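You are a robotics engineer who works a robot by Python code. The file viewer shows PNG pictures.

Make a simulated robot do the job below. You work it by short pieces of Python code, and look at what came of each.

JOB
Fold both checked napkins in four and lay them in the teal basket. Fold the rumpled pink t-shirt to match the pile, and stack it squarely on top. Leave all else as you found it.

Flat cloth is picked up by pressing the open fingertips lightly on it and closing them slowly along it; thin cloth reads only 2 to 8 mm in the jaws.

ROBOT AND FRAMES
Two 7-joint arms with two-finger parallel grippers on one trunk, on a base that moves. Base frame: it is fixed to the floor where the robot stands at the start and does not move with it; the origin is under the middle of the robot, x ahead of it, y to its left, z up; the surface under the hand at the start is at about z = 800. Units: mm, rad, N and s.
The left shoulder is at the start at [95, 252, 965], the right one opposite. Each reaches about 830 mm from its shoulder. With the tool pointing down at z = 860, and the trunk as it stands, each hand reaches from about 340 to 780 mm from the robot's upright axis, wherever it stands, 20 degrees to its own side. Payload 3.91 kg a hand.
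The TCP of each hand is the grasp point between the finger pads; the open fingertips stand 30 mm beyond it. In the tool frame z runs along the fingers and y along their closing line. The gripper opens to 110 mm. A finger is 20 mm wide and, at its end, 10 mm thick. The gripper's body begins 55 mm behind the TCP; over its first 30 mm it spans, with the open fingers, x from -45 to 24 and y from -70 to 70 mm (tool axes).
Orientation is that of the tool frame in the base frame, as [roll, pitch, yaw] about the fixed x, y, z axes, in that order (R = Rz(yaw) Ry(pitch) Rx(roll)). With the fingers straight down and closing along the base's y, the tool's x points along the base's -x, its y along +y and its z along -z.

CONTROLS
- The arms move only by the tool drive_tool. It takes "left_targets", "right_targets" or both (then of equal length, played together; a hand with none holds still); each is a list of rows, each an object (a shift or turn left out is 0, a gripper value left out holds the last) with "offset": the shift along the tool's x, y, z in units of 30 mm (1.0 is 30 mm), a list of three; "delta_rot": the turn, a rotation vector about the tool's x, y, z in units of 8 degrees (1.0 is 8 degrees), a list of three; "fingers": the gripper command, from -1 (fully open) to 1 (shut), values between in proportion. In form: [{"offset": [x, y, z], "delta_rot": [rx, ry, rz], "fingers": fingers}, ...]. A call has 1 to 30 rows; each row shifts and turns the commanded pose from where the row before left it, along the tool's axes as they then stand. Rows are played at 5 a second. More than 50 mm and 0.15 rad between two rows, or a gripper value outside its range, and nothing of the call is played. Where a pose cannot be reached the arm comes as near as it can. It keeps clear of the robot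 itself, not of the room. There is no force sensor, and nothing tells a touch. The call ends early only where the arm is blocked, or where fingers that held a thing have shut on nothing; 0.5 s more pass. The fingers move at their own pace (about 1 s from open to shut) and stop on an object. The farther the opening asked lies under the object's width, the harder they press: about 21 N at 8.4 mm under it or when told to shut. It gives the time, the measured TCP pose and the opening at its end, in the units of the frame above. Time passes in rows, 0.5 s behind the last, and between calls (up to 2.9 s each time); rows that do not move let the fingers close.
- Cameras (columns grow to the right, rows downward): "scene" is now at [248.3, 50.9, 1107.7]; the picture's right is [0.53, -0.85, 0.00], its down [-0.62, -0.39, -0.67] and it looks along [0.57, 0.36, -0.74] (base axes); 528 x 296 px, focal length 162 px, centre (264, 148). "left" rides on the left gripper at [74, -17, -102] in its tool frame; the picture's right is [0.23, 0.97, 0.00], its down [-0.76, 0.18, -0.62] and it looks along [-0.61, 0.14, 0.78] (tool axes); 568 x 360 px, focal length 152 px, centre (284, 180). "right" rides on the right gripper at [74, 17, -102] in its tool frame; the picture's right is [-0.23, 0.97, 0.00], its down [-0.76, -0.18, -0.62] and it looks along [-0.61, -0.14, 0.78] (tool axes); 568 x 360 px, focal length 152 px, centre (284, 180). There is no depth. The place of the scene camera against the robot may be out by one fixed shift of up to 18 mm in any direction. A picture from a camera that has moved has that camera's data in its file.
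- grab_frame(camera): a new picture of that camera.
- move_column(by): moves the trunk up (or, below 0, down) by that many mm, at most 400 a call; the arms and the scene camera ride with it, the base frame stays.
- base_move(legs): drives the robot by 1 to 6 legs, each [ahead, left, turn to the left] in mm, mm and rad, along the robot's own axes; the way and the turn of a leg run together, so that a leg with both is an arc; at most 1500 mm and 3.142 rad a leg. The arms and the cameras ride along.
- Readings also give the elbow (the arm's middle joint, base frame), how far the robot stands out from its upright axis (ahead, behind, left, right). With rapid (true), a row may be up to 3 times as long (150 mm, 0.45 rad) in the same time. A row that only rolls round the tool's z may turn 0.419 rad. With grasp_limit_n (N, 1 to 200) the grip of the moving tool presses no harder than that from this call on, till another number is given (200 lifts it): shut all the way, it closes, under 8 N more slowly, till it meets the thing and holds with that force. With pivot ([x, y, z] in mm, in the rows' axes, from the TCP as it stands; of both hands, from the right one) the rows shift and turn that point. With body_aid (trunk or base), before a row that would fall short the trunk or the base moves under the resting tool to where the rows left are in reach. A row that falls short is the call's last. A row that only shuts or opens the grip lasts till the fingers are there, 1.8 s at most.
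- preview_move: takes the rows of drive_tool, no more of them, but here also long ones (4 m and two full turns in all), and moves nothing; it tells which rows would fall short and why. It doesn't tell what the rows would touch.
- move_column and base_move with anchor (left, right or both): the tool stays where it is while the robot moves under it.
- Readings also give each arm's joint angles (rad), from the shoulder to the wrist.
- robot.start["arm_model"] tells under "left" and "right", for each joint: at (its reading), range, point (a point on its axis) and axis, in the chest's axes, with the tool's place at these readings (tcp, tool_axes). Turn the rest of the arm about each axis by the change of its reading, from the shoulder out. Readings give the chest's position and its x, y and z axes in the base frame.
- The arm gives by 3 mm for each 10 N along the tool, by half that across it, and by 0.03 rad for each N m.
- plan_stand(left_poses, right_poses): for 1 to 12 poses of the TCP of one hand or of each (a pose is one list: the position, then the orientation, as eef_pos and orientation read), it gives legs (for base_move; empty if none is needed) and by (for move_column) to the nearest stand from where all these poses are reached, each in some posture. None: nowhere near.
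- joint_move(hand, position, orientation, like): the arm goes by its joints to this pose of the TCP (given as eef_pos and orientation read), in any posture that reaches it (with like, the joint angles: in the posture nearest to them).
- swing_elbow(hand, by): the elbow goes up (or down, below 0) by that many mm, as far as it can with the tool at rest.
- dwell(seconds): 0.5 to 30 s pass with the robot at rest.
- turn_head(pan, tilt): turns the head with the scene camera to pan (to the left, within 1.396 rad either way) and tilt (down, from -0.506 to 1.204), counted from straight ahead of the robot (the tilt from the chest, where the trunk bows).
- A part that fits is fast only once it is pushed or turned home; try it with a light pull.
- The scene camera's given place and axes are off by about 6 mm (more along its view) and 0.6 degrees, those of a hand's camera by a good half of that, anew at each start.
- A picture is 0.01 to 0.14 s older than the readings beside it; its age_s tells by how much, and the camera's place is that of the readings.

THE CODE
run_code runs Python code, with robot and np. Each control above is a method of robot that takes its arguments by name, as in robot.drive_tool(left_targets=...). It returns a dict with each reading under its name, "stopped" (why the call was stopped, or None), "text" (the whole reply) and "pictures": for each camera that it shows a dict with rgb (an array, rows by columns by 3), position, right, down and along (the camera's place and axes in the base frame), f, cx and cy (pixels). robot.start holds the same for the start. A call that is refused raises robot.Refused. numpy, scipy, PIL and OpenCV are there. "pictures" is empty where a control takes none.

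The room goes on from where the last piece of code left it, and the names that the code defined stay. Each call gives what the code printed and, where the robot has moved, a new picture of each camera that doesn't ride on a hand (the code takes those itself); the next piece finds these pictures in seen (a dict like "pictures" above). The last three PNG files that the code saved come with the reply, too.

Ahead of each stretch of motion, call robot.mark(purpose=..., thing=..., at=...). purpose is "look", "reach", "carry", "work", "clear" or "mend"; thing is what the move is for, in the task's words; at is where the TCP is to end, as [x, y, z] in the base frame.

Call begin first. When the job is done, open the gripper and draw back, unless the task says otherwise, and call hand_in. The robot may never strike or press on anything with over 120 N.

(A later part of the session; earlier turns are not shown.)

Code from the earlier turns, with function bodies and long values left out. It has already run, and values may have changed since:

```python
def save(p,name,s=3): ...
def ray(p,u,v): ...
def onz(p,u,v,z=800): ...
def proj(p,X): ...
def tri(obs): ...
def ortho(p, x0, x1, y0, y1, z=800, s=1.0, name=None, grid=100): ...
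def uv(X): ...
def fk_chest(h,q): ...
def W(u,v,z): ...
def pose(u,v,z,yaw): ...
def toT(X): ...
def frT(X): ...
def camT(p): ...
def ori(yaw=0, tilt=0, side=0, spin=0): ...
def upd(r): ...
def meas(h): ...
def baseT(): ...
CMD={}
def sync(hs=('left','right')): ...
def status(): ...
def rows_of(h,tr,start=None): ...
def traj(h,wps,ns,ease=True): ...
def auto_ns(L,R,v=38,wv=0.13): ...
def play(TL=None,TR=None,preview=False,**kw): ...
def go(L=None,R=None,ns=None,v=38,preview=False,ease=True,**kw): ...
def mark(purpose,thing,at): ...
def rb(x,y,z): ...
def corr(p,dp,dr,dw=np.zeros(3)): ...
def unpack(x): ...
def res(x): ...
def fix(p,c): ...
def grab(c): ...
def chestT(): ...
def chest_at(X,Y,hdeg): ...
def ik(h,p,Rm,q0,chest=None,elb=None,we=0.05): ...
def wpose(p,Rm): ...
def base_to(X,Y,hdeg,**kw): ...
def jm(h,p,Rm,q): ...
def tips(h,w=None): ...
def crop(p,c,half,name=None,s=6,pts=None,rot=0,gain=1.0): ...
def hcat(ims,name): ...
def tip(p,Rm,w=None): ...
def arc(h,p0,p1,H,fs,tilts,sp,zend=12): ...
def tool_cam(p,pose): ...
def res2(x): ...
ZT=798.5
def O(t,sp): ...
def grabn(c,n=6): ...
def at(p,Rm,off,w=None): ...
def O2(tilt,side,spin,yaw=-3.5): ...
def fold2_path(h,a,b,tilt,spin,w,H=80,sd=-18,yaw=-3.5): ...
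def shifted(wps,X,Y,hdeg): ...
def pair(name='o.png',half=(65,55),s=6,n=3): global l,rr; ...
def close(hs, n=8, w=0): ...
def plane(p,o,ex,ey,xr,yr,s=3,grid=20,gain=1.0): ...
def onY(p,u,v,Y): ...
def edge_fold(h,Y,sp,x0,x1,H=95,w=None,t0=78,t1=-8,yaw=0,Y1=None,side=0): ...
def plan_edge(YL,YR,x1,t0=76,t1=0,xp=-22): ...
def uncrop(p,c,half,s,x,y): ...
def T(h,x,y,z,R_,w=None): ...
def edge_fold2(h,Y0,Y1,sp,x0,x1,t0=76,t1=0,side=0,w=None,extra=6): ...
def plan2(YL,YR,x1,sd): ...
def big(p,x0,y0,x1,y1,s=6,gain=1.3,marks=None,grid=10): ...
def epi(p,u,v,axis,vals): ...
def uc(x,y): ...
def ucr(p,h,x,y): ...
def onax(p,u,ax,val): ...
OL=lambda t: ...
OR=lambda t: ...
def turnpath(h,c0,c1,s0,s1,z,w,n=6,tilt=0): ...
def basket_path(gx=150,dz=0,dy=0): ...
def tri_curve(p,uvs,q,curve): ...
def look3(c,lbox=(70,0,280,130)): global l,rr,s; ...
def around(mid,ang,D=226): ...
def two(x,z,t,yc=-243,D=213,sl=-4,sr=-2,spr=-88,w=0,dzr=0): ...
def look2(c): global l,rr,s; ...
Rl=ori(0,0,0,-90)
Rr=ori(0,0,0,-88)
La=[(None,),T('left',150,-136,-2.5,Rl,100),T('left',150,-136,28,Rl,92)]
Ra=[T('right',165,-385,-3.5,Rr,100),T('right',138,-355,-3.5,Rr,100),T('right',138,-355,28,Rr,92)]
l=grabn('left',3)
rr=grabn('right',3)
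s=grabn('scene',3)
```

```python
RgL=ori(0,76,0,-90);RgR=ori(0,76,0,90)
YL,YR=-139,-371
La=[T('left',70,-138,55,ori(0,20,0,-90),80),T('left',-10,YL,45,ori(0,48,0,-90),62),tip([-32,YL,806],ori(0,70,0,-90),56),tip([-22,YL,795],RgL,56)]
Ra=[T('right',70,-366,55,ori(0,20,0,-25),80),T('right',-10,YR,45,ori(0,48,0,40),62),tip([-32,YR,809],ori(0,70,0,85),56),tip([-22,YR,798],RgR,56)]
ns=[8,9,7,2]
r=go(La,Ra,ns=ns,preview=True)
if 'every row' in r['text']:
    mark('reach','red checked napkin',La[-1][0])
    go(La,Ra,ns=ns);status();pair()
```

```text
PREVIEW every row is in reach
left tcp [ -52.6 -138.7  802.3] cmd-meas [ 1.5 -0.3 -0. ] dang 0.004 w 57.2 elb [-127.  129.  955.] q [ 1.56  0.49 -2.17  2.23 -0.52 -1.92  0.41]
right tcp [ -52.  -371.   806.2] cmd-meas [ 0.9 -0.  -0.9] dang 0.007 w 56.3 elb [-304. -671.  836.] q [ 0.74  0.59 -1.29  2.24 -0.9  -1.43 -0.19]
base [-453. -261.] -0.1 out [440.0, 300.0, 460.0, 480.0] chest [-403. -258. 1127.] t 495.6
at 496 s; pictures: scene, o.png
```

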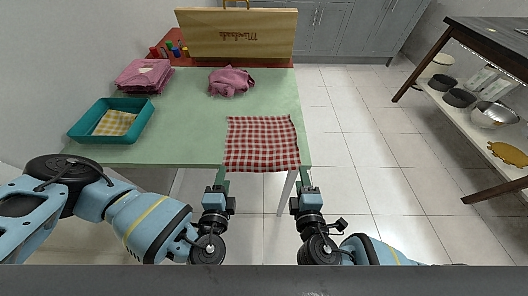

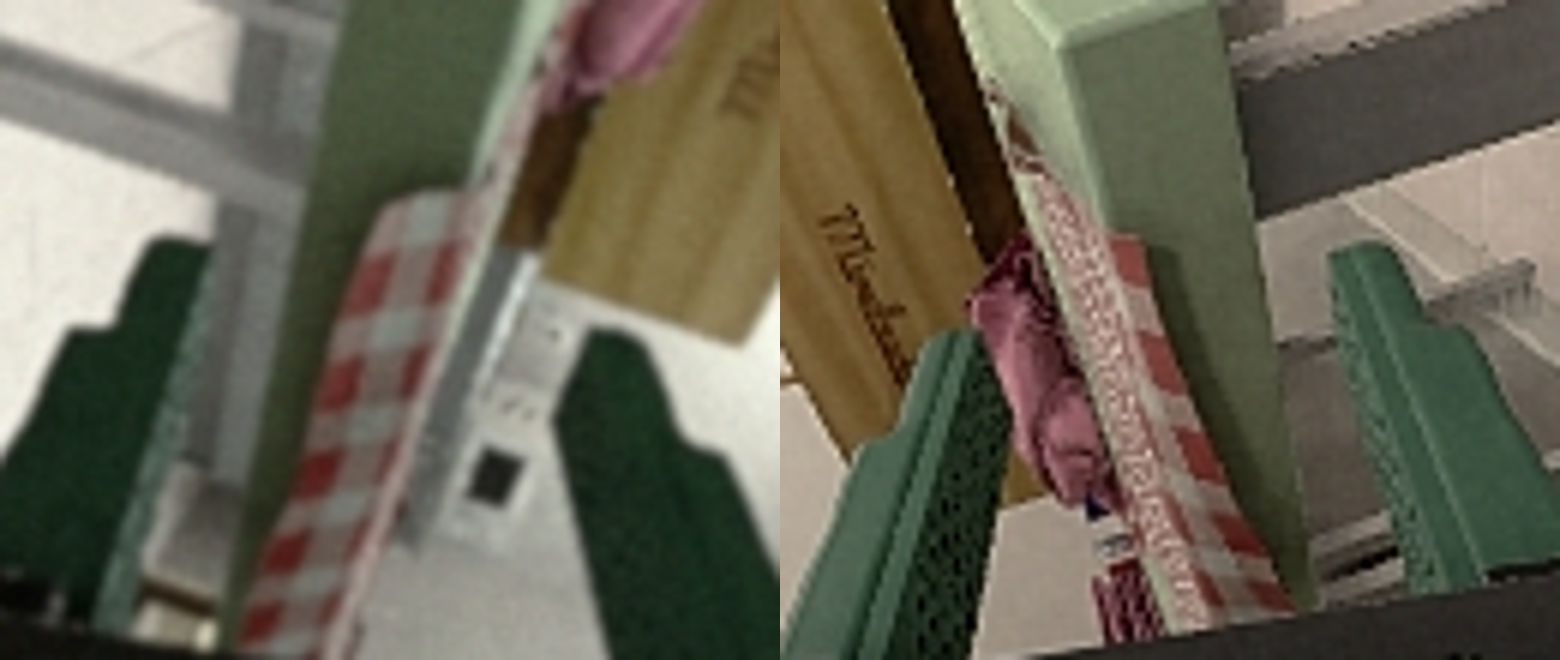

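```python
s=grabn('scene',4)
ul=uncrop(l,tips('left').mean(0),(65,55),6,385,205) if False else None
def unc(p,h,x,y,half=(65,55),sc=6):
    u=proj(p,tips(h).mean(0))[0];return int(u[0]-half[0])+x/sc,int(u[1]-half[1])+y/sc
print(tri([(l,*unc(l,'left',385,205)),(s,*proj(s,[-17,-128,ZT+2])[0])]))
print(tri([(rr,*unc(rr,'right',1143-780,235)),(s,*proj(s,[-2,-383,ZT+2])[0])]))
La=[tip([12,YL,795.5],RgL,52),tip([10,YL,798],RgL,18),tip([8,YL,799],RgL,0),tip([8,YL,799.3],RgL,0)]
Ra=[tip([12.5,YR,799],RgR,52),tip([10.5,YR,800.5],RgR,18),tip([9.5,YR,801.5],RgR,0),tip([9.5,YR,801.8],RgR,0)]
go(La,Ra,ns=[3,4,3,3],ease=False);status();pair()
```

```text
(array([ -10.17240952, -124.15623485,  786.74873773]), [array([ 0.1, -0.1]), array([0., 0.])])
(array([  -1.58541237, -381.98310043,  797.20022931]), [array([-1.3, -1.4]), array([-0.5,  0.4])])
left tcp [ -21.5 -138.3  806.2] cmd-meas [ 0.4 -0.7  0.4] dang 0.003 w 1.8 elb [-137.  145.  954.] q [ 1.53  0.55 -2.05  2.19 -0.52 -1.79  0.34]
right tcp [ -21.1 -370.9  809.3] cmd-meas [ 1.5 -0.1 -0.2] dang 0.002 w 1.8 elb [-288. -668.  840.] q [ 0.8   0.58 -1.25  2.19 -0.83 -1.39 -0.19]
base [-453. -261.] -0.1 out [470.0, 300.0, 480.0, 480.0] chest [-403. -258. 1127.] t 499.7
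at 500 s; pictures: scene, o.png
```

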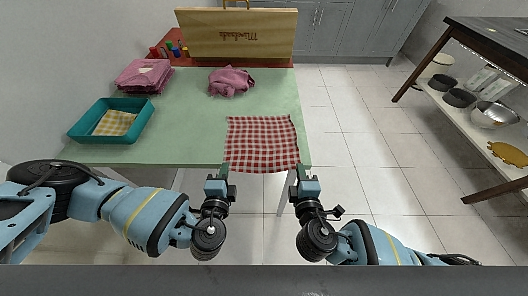

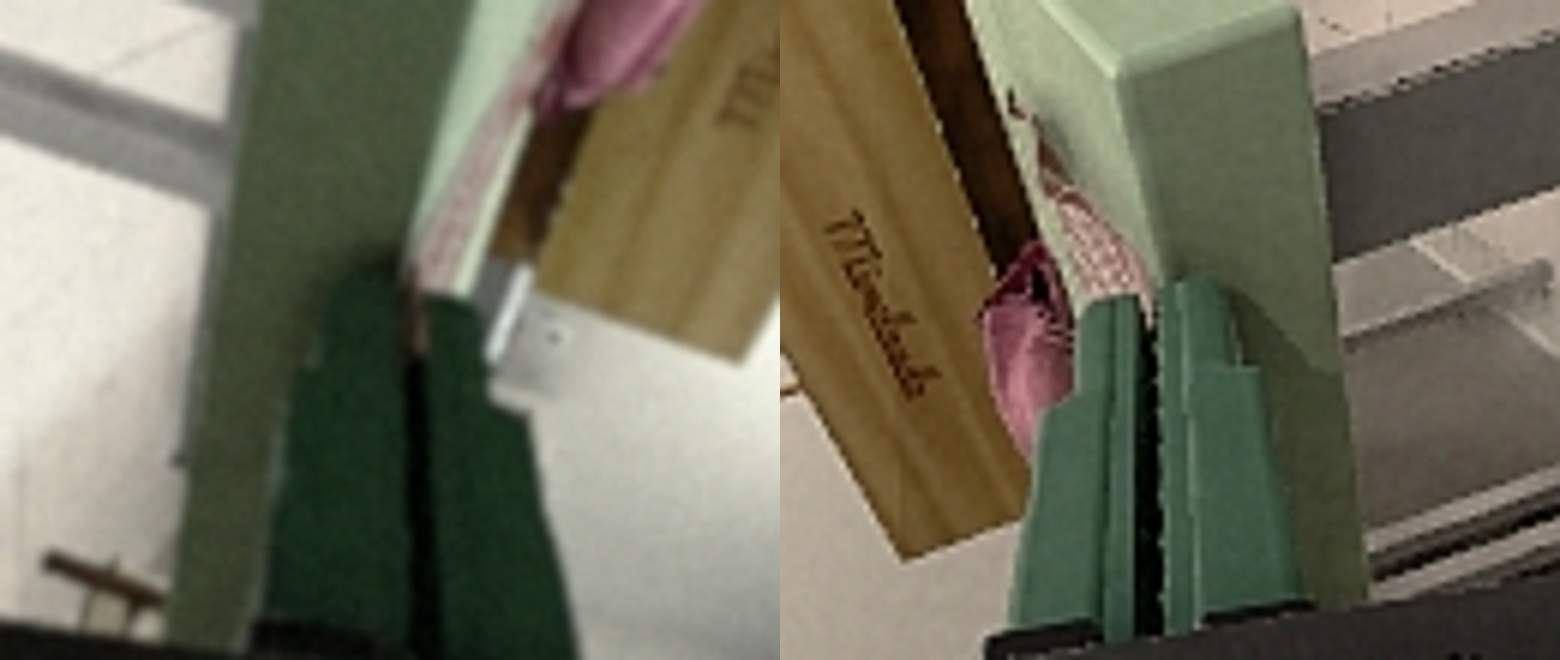

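```python
La=edge_fold2('left',YL,-128,-90,8,217,t1=8,w=0,extra=3);Ra=edge_fold2('right',YR,-358,90,9.5,235,t1=12,w=0,extra=3)
ns=[2,5,5,3,3,3]
r=go(La,Ra,ns=ns,preview=True)
if 'every row' in r['text']:
    mark('work','red checked napkin',La[-1][0])
    go(La[:5],Ra[:5],ns=ns[:5]);status()
    l=grabn('left',3);rr=grabn('right',3);s=grabn('scene',3)
    hcat([ortho(l,80,290,-200,-70,ZT+2,4,None,20),ortho(rr,80,290,-420,-290,ZT+2,4,None,20),crop(s,[180,-245,ZT],(55,40),s=6)],'o.png')
```

```text
PREVIEW every row is in reach
left tcp [ 185.2 -129.1  863.2] cmd-meas [ 0.4 -0.4  0.1] dang 0.003 w 1.8 elb [ -68.   80. 1063.] q [ 1.89  0.35 -1.47  1.2   1.3  -1.45 -0.72]
right tcp [ 198.1 -359.6  868. ] cmd-meas [ 1.4 -0.1  0.6] dang 0.004 w 1.7 elb [ -84. -535.  975.] q [ 1.56  0.14 -0.81  1.17  0.67 -1.73 -0.91]
base [-453. -261.] -0.1 out [690.0, 300.0, 410.0, 360.0] chest [-403. -258. 1128.] t 503.8
at 504 s; pictures: scene, o.png
```

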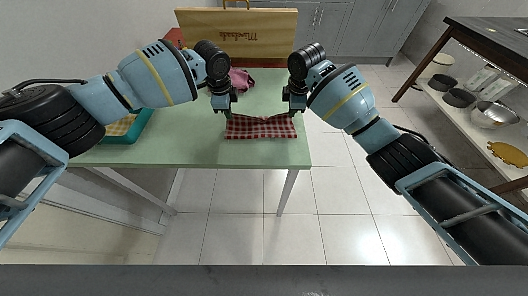

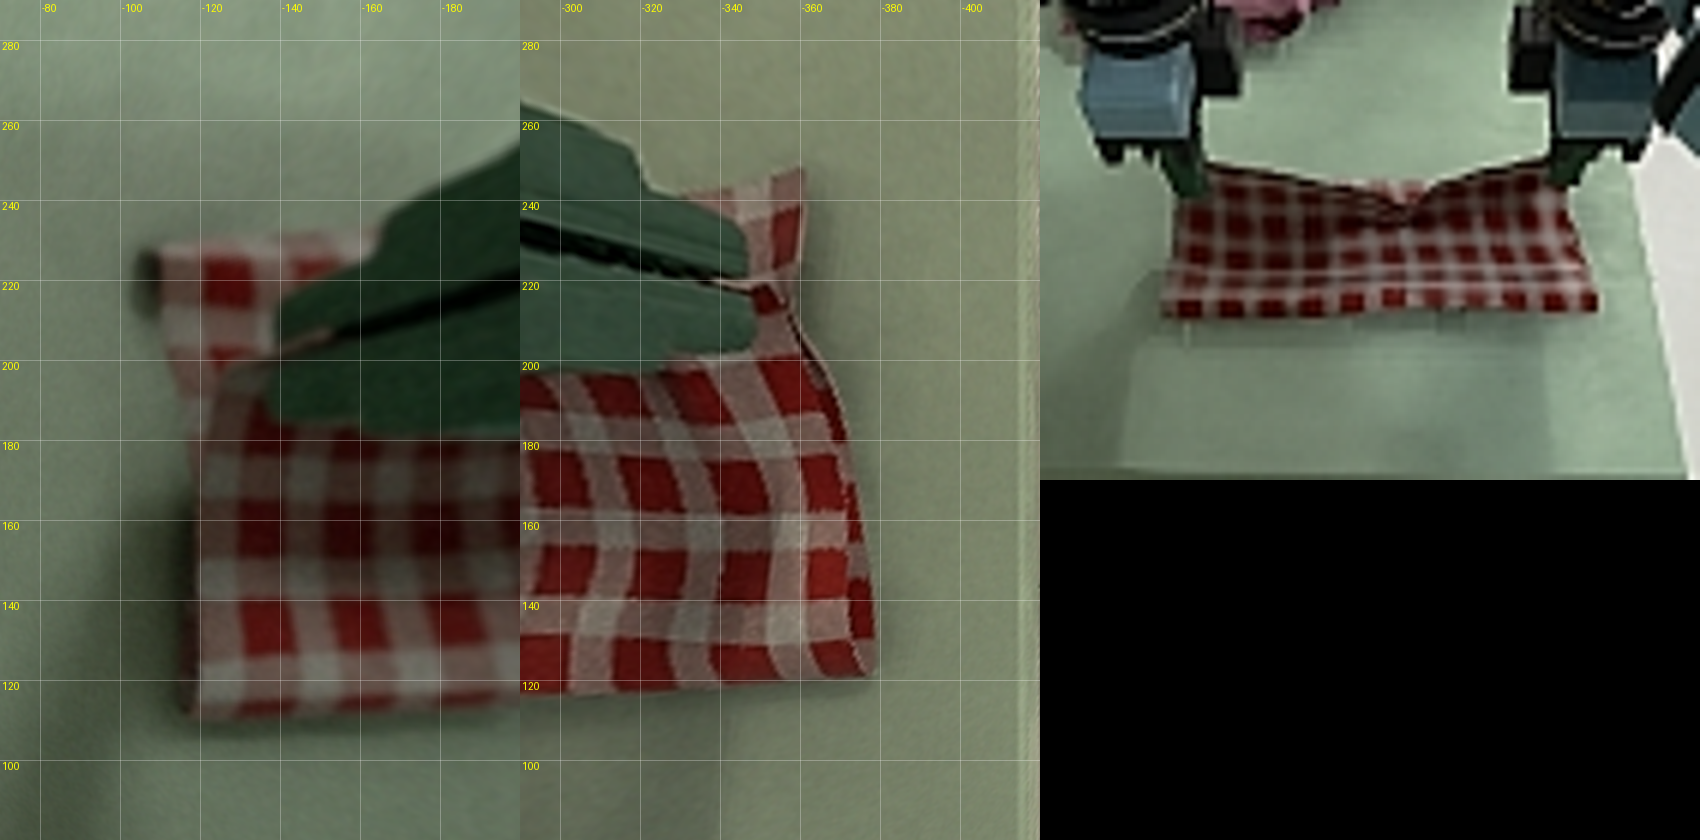

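```python
La=[T('left',204,-125,22,ori(0,0,0,-90),0),T('left',214,-124,10,ori(0,-2,0,-90),0)]
Ra=[T('right',222,-356,22,ori(0,4,0,90),0),T('right',234,-355,9,ori(0,3,0,90),0)]
r=go(La,Ra,ns=[2,2],preview=True)
if 'every row' in r['text']:
    go(La,Ra,ns=[2,2]);status()
    l=grabn('left',3);rr=grabn('right',3);s=grabn('scene',3)
    hcat([ortho(l,80,290,-200,-70,ZT+2,4,None,20),ortho(rr,80,290,-420,-290,ZT+2,4,None,20),crop(s,[180,-245,ZT],(55,40),s=6)],'o.png')
```

```text
PREVIEW every row is in reach
left tcp [ 214.5 -123.8  837.7] cmd-meas [ 0.6 -0.2 -0.3] dang 0.004 w 1.8 elb [ -57.    6. 1059.] q [ 1.88  0.12 -1.44  0.65  1.4  -1.52 -1.04]
right tcp [ 231.3 -354.7  840.3] cmd-meas [ 1.1 -0.3 -0.4] dang 0.003 w 1.7 elb [ -65. -470. 1029.] q [ 1.73 -0.05 -0.81  0.56  0.72 -1.6  -1.12]
base [-453. -261.] -0.1 out [740.0, 300.0, 340.0, 320.0] chest [-403. -258. 1128.] t 505.3
at 505 s; pictures: scene, o.png
```

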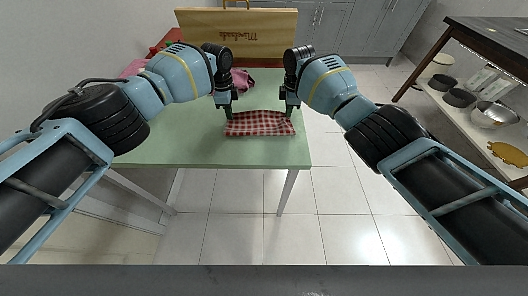

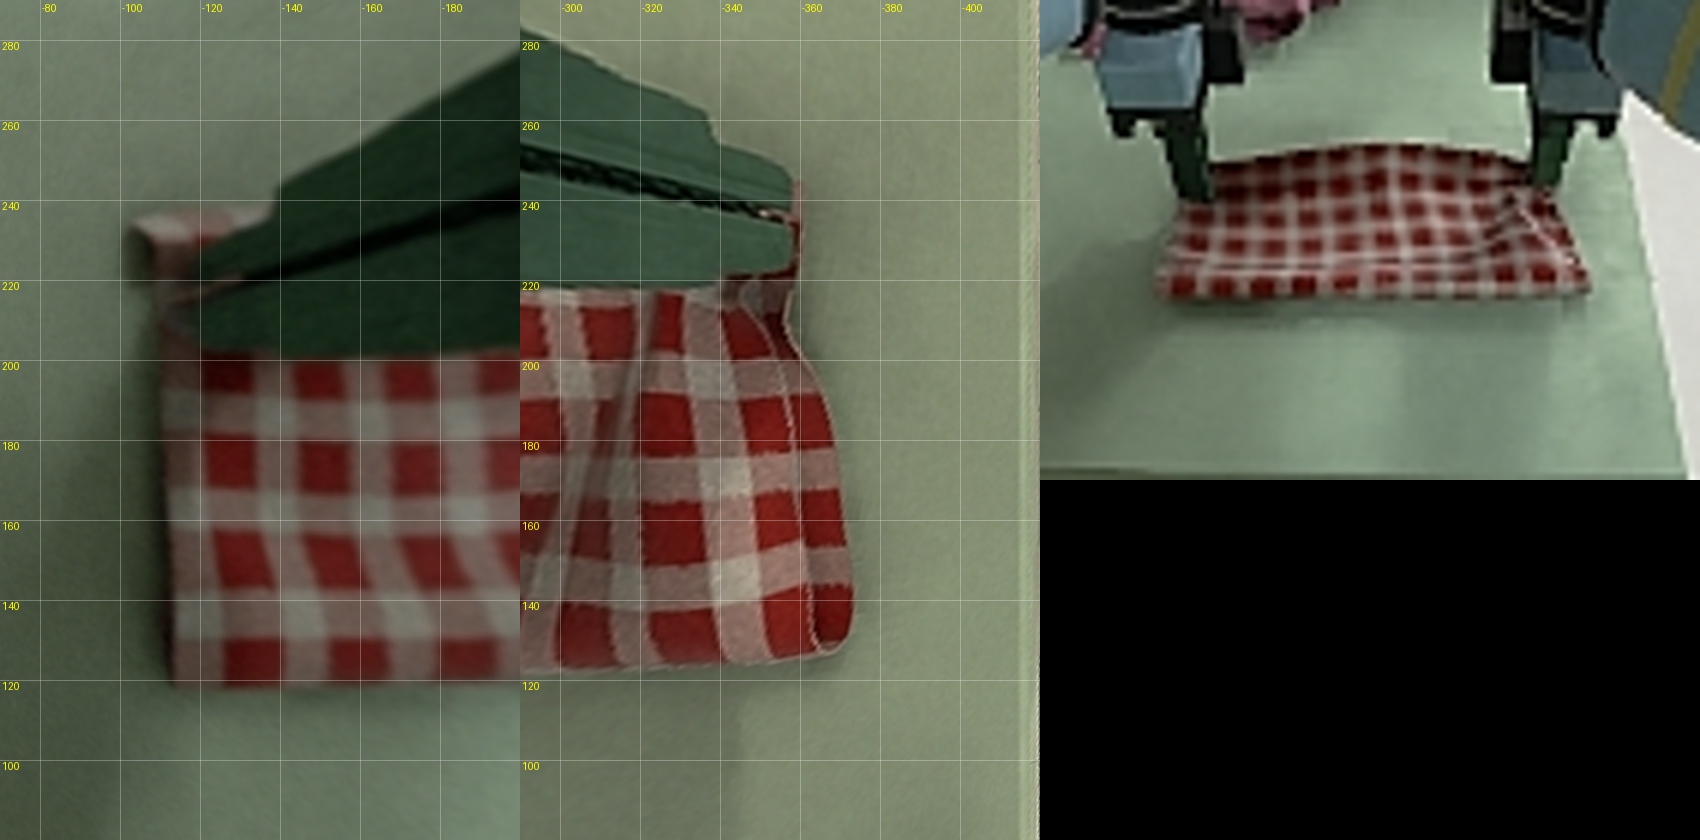

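```python
La=[T('left',215,-124,10,ori(0,0,0,-90),14),T('left',240,-124,11,ori(0,12,0,-90),16),T('left',244,-124,55,ori(0,18,0,-90),30)]
Ra=[T('right',235,-357,9,ori(0,5,0,90),14),T('right',254,-359,10,ori(0,16,0,90),16),T('right',256,-362,55,ori(0,20,0,90),30)]
r=go(La,Ra,ns=[3,3,3],preview=True)
if 'every row' in r['text']:
    mark('clear','red checked napkin',La[-1][0])
    go(La,Ra,ns=[3,3,3]);status()
    l=grabn('left',3);rr=grabn('right',3);s=grabn('scene',3)
    hcat([ortho(l,80,290,-200,-70,ZT+2,3,None,20),ortho(s,80,290,-400,-80,ZT+4,3,None,20),ortho(rr,80,290,-420,-290,ZT+2,3,None,20)],'o.png');save(rr,'r.png',2);save(l,'l.png',2)
```

```text
PREVIEW every row is in reach
left tcp [ 234.1 -123.4  881.9] cmd-meas [ 0.6 -0.6 -1. ] dang 0.002 w 30.1 elb [ -64.   71. 1075.] q [ 1.92  0.32 -1.49  1.11  1.21 -1.32 -0.76]
right tcp [ 244.9 -362.4  884. ] cmd-meas [0.8 0.4 0.1] dang 0.002 w 30.4 elb [ -75. -524.  996.] q [ 1.63  0.11 -0.82  1.03  0.61 -1.57 -0.96]
base [-453. -261.] -0.1 out [730.0, 300.0, 400.0, 350.0] chest [-403. -258. 1128.] t 507.5
at 507 s; pictures: scene, o.png, r.png, l.png
```

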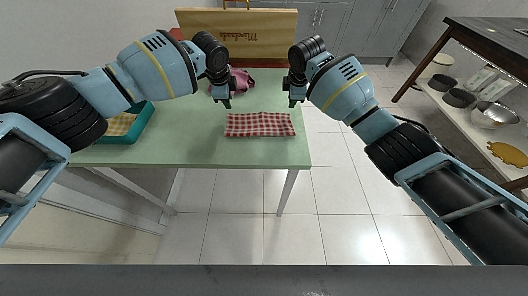

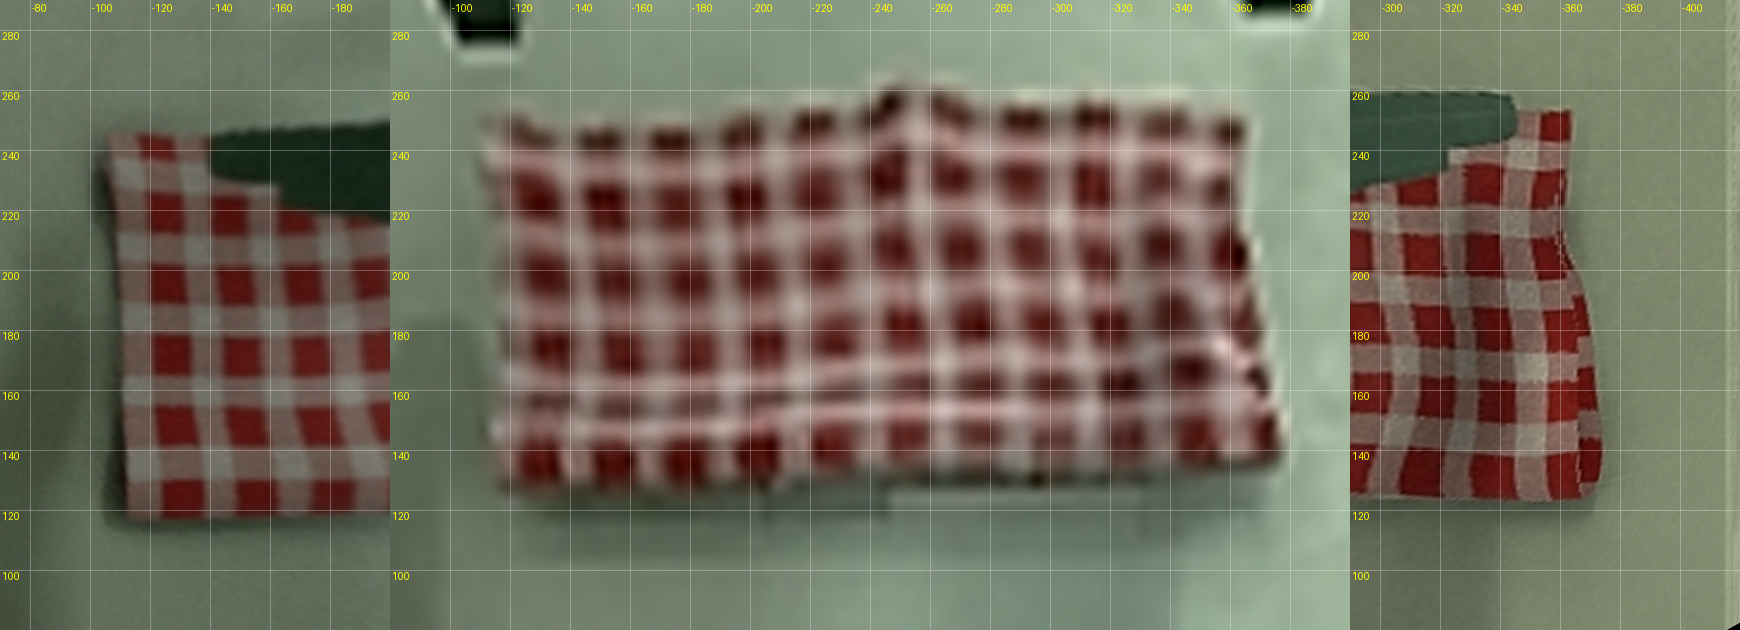

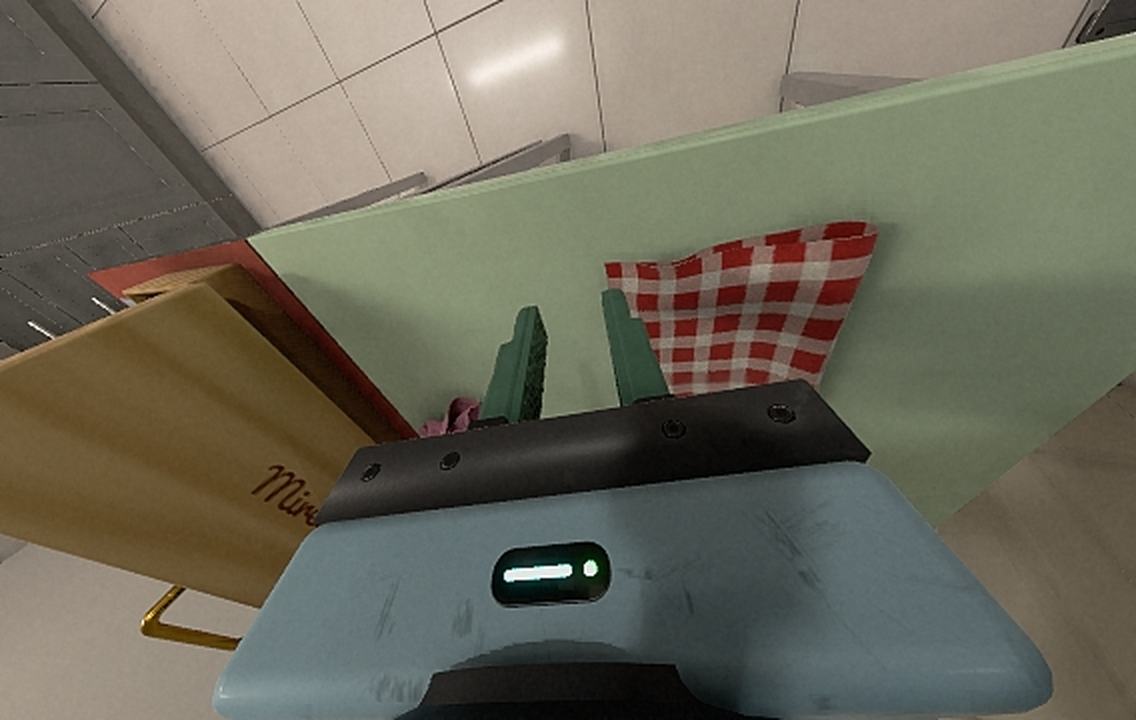

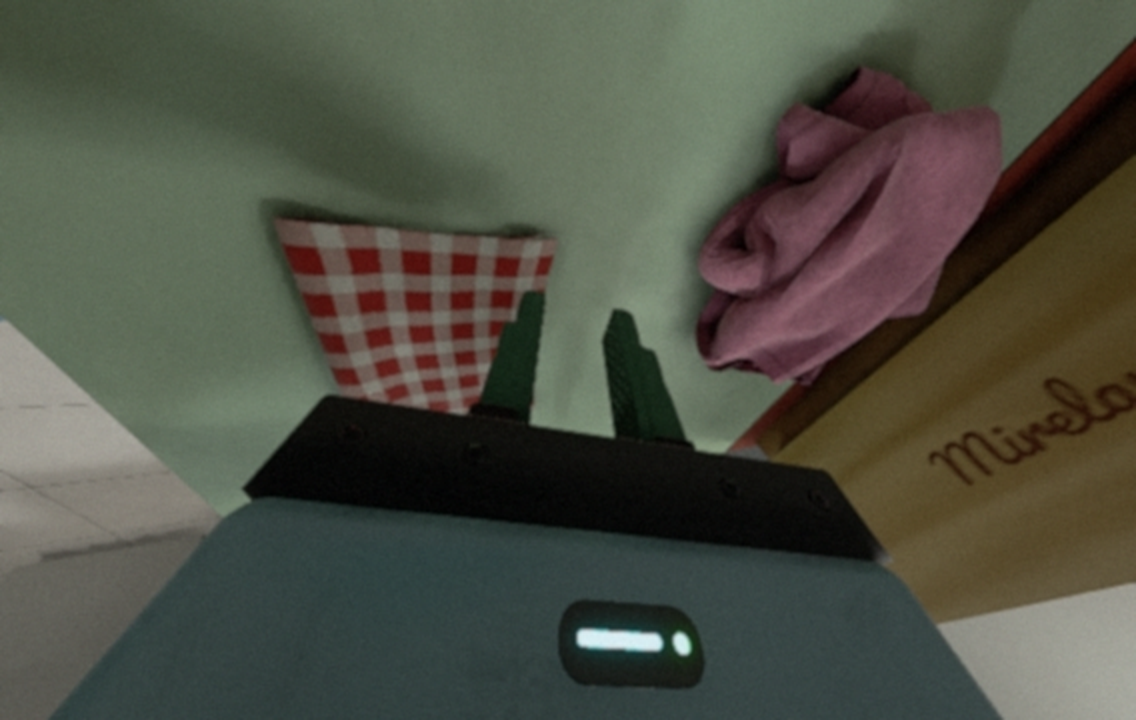

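```python
La=[T('left',212,-175,62,ori(0,12,0,-135),70),T('left',188,-240,28,ori(0,8,0,-180),108),T('left',188,-240,-1.5,ori(0,7,0,-180),108)]
Ra=[T('right',170,-420,80,ori(0,28,5,90),40),T('right',40,-420,70,ori(0,48,9,90),50),T('right',0,-400,55,ori(0,56,9,90),56)]
Lb=[T('left',172,-240,-2.2,ori(0,0,0,-176),108)]+turnpath('left',np.array([172,-240]),np.array([134,-236]),-176,-91,-2.2,108,n=3)
r=go(La,Ra,ns=[6,7,3],preview=True);r2=go(La+Lb,None,ns=[6,7,3,2,4,4,4],preview=True)
if 'every row' in r['text'] and 'every row' in r2['text']:
    mark('reach','red checked napkin',La[-1][0]);go(La,Ra,ns=[6,7,3])
    mark('work','red checked napkin',Lb[-1][0]);go(Lb,None,ns=[2,4,4,4]);status()
    l=grabn('left',3);s=grabn('scene',3)
    hcat([ortho(l,-40,300,-360,-120,ZT+2,2.5,None,20),ortho(s,-40,300,-360,-120,ZT+2,2.5,None,20)],'o.png')
```

```text
PREVIEW every row is in reach
PREVIEW every row is in reach
left tcp [ 133.6 -236.9  827.7] cmd-meas [ 0.4  0.9 -2.5] dang 0.007 w 107.6 elb [ -60.    3. 1048.] q [ 1.85  0.11 -1.53  1.1   1.37 -1.49 -0.61]
right tcp [ -25.6 -405.   872.9] cmd-meas [ 1.1  0.3 -0.4] dang 0.006 w 57.1 elb [-280. -706.  870.] q [ 0.83  0.7  -0.9   2.5  -0.07 -1.46 -0.51]
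base [-453. -261.] -0.1 out [660.0, 300.0, 330.0, 530.0] chest [-403. -258. 1128.] t 515.1
at 515 s; pictures: scene, o.png
```

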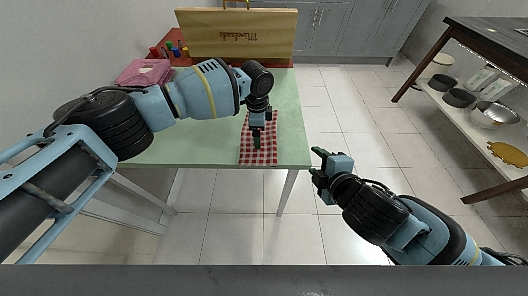

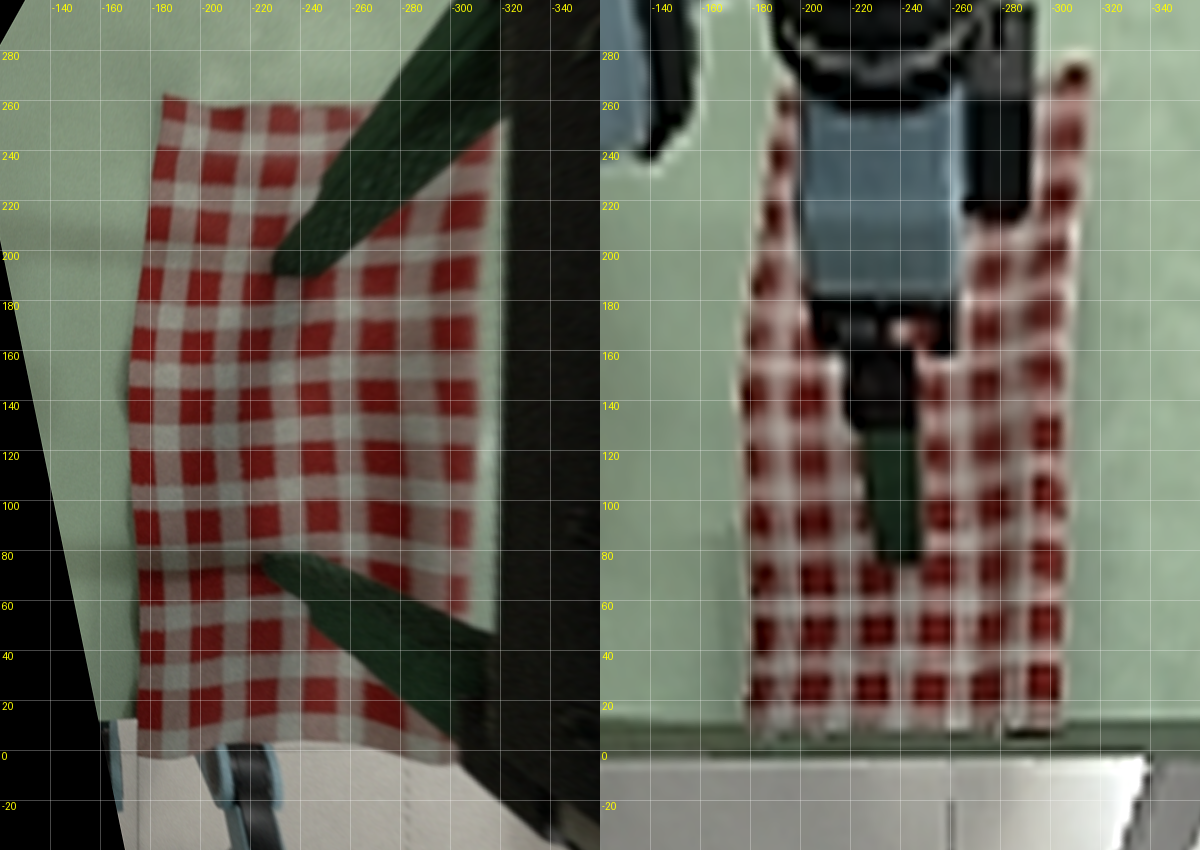

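```python
Rl=CMD['left'][1]
YL,YR=-191,-286;sd=9
RgL=ori(0,76,-sd,-90);RgR=ori(0,76,sd,90)
La=[T('left',120,-236,-2.2,Rl,108),T('left',118,-232,30,Rl,104),T('left',45,-195,55,ori(0,30,-6,-90),76),tip([-28,YL,818],ori(0,66,-sd,-90),58),tip([-22,YL,796],RgL,56)]
Ra=[(None,),(None,),T('right',-5,-350,45,ori(0,62,9,90),56),tip([-28,YR-8,820],ori(0,70,sd,90),56),tip([-22,YR,799],RgR,56)]
ns=[3,2,6,6,3]
r=go(La,Ra,ns=ns,preview=True)
if 'every row' in r['text']:
    go(La[:1],None,ns=ns[:1]);mark('reach','red checked napkin',La[-1][0])
    go(La[1:],Ra[1:],ns=ns[1:]);status();pair()
    s=grabn('scene',4);ortho(s,-60,280,-360,-120,ZT+4,3,'s.png',20)
```

```text
PREVIEW every row is in reach
left tcp [ -50.7 -185.8  803.5] cmd-meas [-0.1 -0.5 -0.3] dang 0.006 w 55.1 elb [-127.  117.  948.] q [ 1.54  0.45 -2.12  2.2  -0.57 -1.76  0.36]
right tcp [ -52.  -290.4  806.5] cmd-meas [ 1.2 -0.3 -0.3] dang 0.005 w 57.1 elb [-310. -616.  810.] q [ 0.7   0.41 -1.26  2.14 -0.9  -1.27 -0.29]
base [-453. -261.] -0.1 out [440.0, 300.0, 450.0, 420.0] chest [-403. -258. 1128.] t 520.1
at 520 s; pictures: scene, o.png, s.png
```

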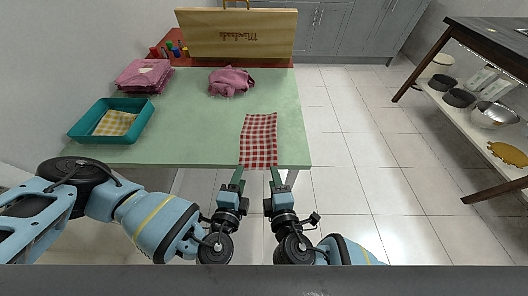

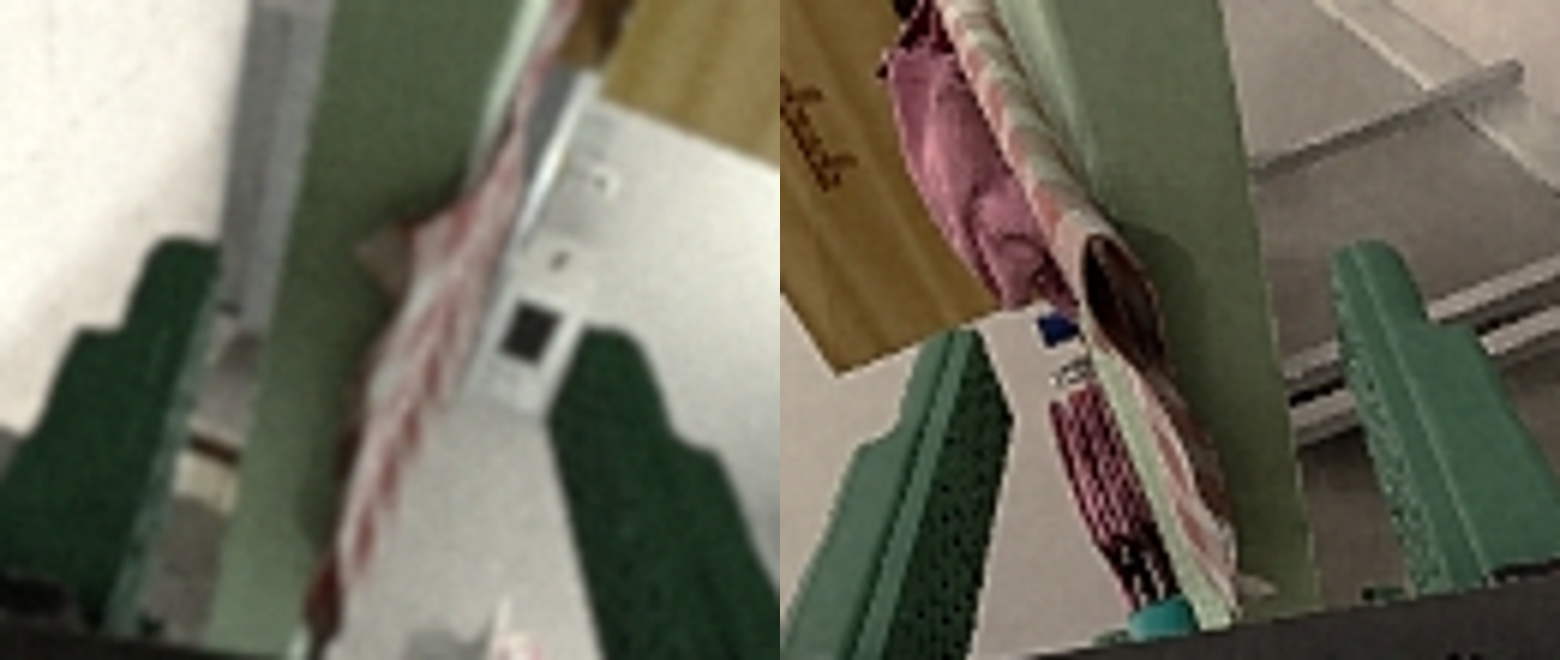

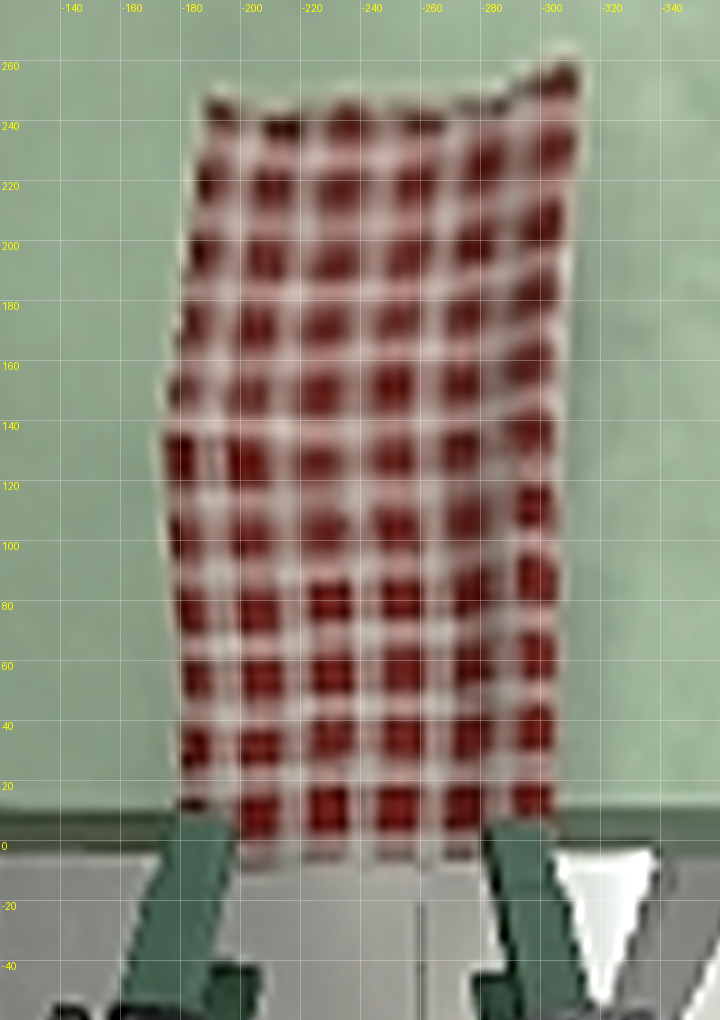

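```python
La=[tip([11,YL,796],RgL,52),tip([9,YL,798.5],RgL,18),tip([8,YL,799.5],RgL,0),tip([8,YL,799.8],RgL,0)]
Ra=[tip([11.5,YR,800],RgR,52),tip([9.5,YR,802],RgR,18),tip([8.5,YR,803],RgR,0),tip([8.5,YR,803.3],RgR,0)]
go(La,Ra,ns=[3,4,3,3],ease=False);status();pair()
```

```text
left tcp [ -21.3 -185.5  807. ] cmd-meas [ 0.5 -0.8 -0. ] dang 0.004 w 2.3 elb [-128.  127.  953.] q [ 1.54  0.48 -2.05  2.16 -0.54 -1.67  0.34]
right tcp [ -21.2 -291.1  810. ] cmd-meas [1.  0.4 0.5] dang 0.004 w 2.3 elb [-293. -613.  814.] q [ 0.75  0.4  -1.21  2.1  -0.83 -1.23 -0.3 ]
base [-453. -261.] -0.1 out [470.0, 300.0, 460.0, 420.0] chest [-403. -258. 1128.] t 524.7
at 525 s; pictures: scene, o.png
```

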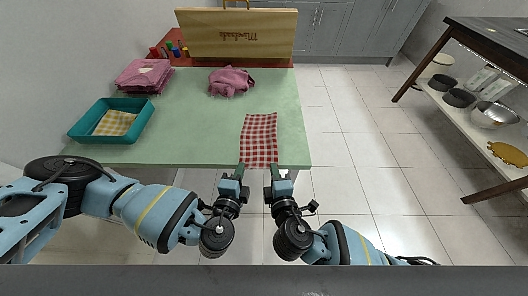

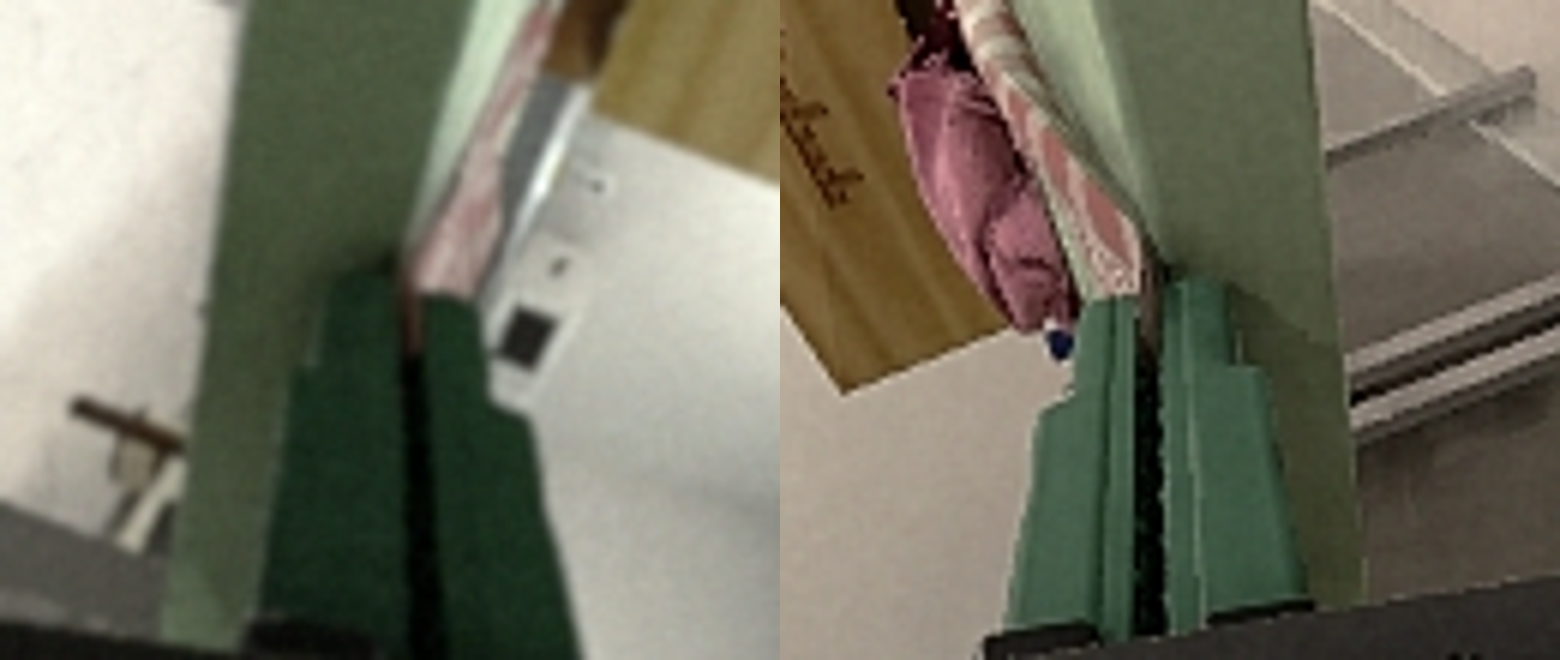

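```python
La=edge_fold2('left',YL,-201,-90,8,227,t1=10,side=-sd,w=0,extra=3);Ra=edge_fold2('right',YR,-296,90,8.5,231,t1=10,side=sd,w=0,extra=3)
ns=[2,5,5,3,3,3]
r=go(La,Ra,ns=ns,preview=True)
if 'every row' in r['text']:
    mark('work','red checked napkin',La[-1][0])
    go(La[:5],Ra[:5],ns=ns[:5]);status()
    l=grabn('left',3);rr=grabn('right',3);s=grabn('scene',3)
    hcat([ortho(l,80,290,-280,-150,ZT+3,4,None,20),ortho(rr,80,290,-350,-220,ZT+3,4,None,20),crop(s,[180,-245,ZT],(45,40),s=7)],'o.png')
```

```text
PREVIEW every row is in reach
left tcp [ 192.6 -195.4  864.1] cmd-meas [ 0.8  0.4 -0. ] dang 0.003 w 2.3 elb [ -61.   49. 1062.] q [ 1.89  0.26 -1.47  1.13  1.36 -1.31 -0.71]
right tcp [ 195.4 -299.4  867.5] cmd-meas [1.5 0.  0.5] dang 0.006 w 2.3 elb [ -92. -479.  960.] q [ 1.5  -0.04 -0.58  1.08  0.54 -1.72 -1.  ]
base [-453. -261.] -0.1 out [690.0, 300.0, 380.0, 310.0] chest [-403. -258. 1128.] t 528.9
at 529 s; pictures: scene, o.png
```

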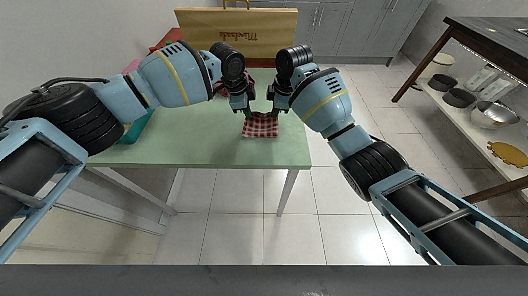

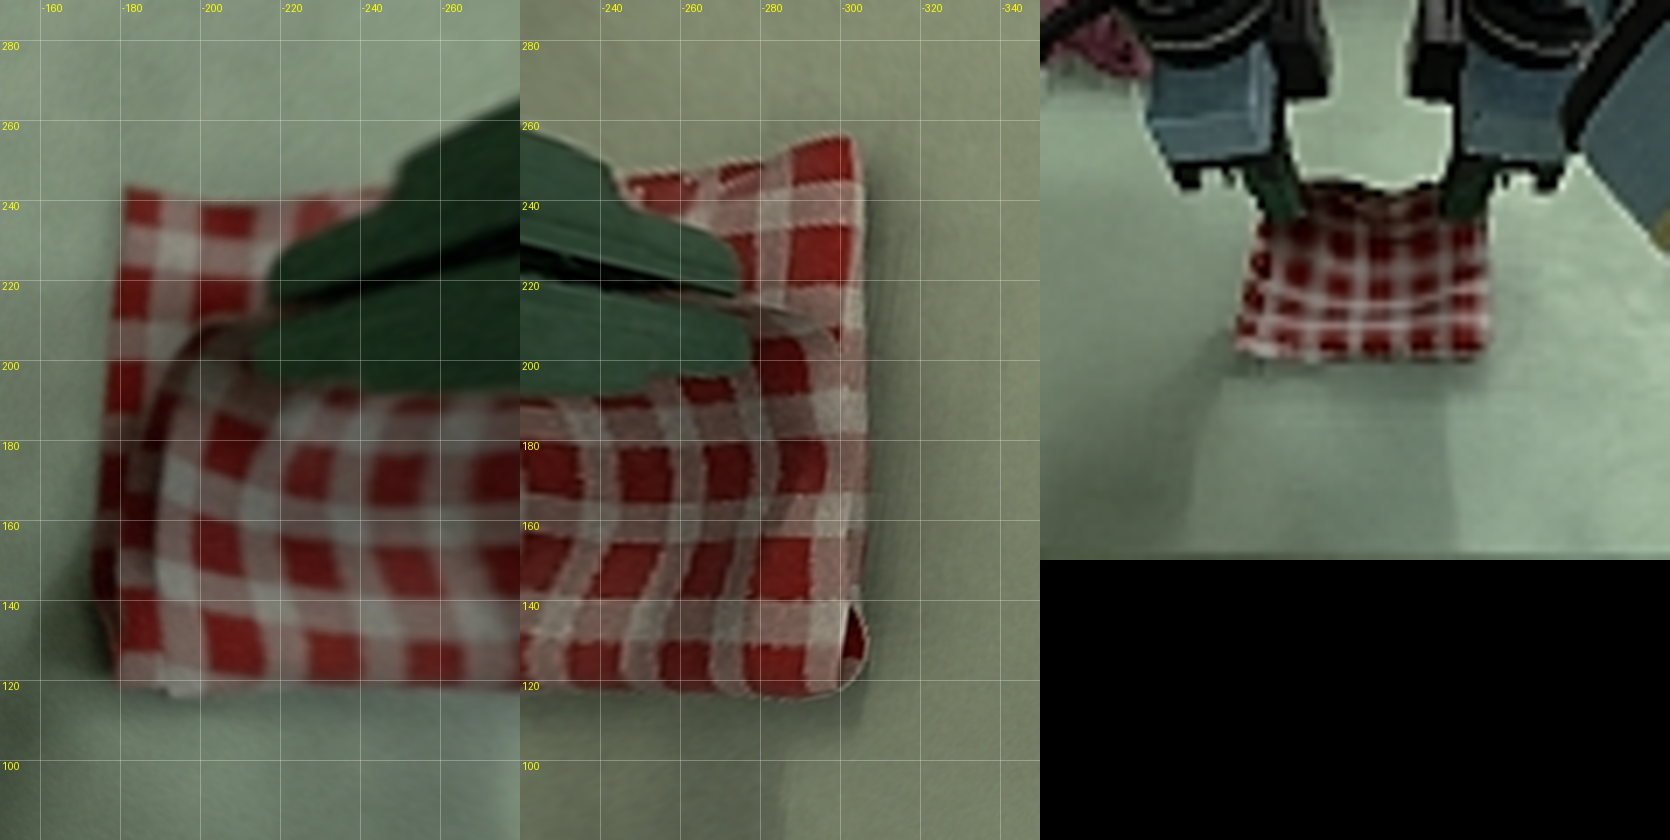

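```python
La=[T('left',223,-196,13,ori(0,4,-sd,-90),0),T('left',224,-196,13,ori(0,5,-sd,-90),15),T('left',248,-196,14,ori(0,15,-sd,-90),16),T('left',246,-190,58,ori(0,16,-sd,-90),30)]
Ra=[T('right',230,-292,13,ori(0,5,sd,90),0),T('right',231,-292,13,ori(0,6,sd,90),15),T('right',254,-292,14,ori(0,16,sd,90),16),T('right',250,-315,60,ori(0,18,sd,90),30)]
r=go(La,Ra,ns=[3,3,3,3],preview=True)
if 'every row' in r['text']:
    go(La[:1],Ra[:1],ns=[3]);mark('clear','red checked napkin',La[-1][0])
    go(La[1:],Ra[1:],ns=[3,3,3]);status()
    l=grabn('left',3);rr=grabn('right',3);s=grabn('scene',3)
    hcat([ortho(l,80,290,-300,-150,ZT+5,3.5,None,20),ortho(s,80,290,-330,-150,ZT+6,3.5,None,20),ortho(rr,80,290,-340,-190,ZT+5,3.5,None,20)],'o.png');save(rr,'r.png',2);save(l,'l.png',2)
```

```text
PREVIEW every row is in reach
left tcp [ 238.3 -185.3  884.1] cmd-meas [-0.5 -0.  -0.2] dang 0.003 w 29.9 elb [ -57.   34. 1076.] q [ 1.93  0.21 -1.48  0.97  1.35 -1.24 -0.83]
right tcp [ 239.4 -320.2  889.1] cmd-meas [ 1.5  0.5 -0. ] dang 0.004 w 30.4 elb [ -81. -486.  981.] q [ 1.57 -0.02 -0.58  0.99  0.51 -1.59 -1.07]
base [-453. -261.] -0.1 out [730.0, 300.0, 360.0, 320.0] chest [-403. -258. 1128.] t 533.1
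at 533 s; pictures: scene, o.png, r.png, l.png
```

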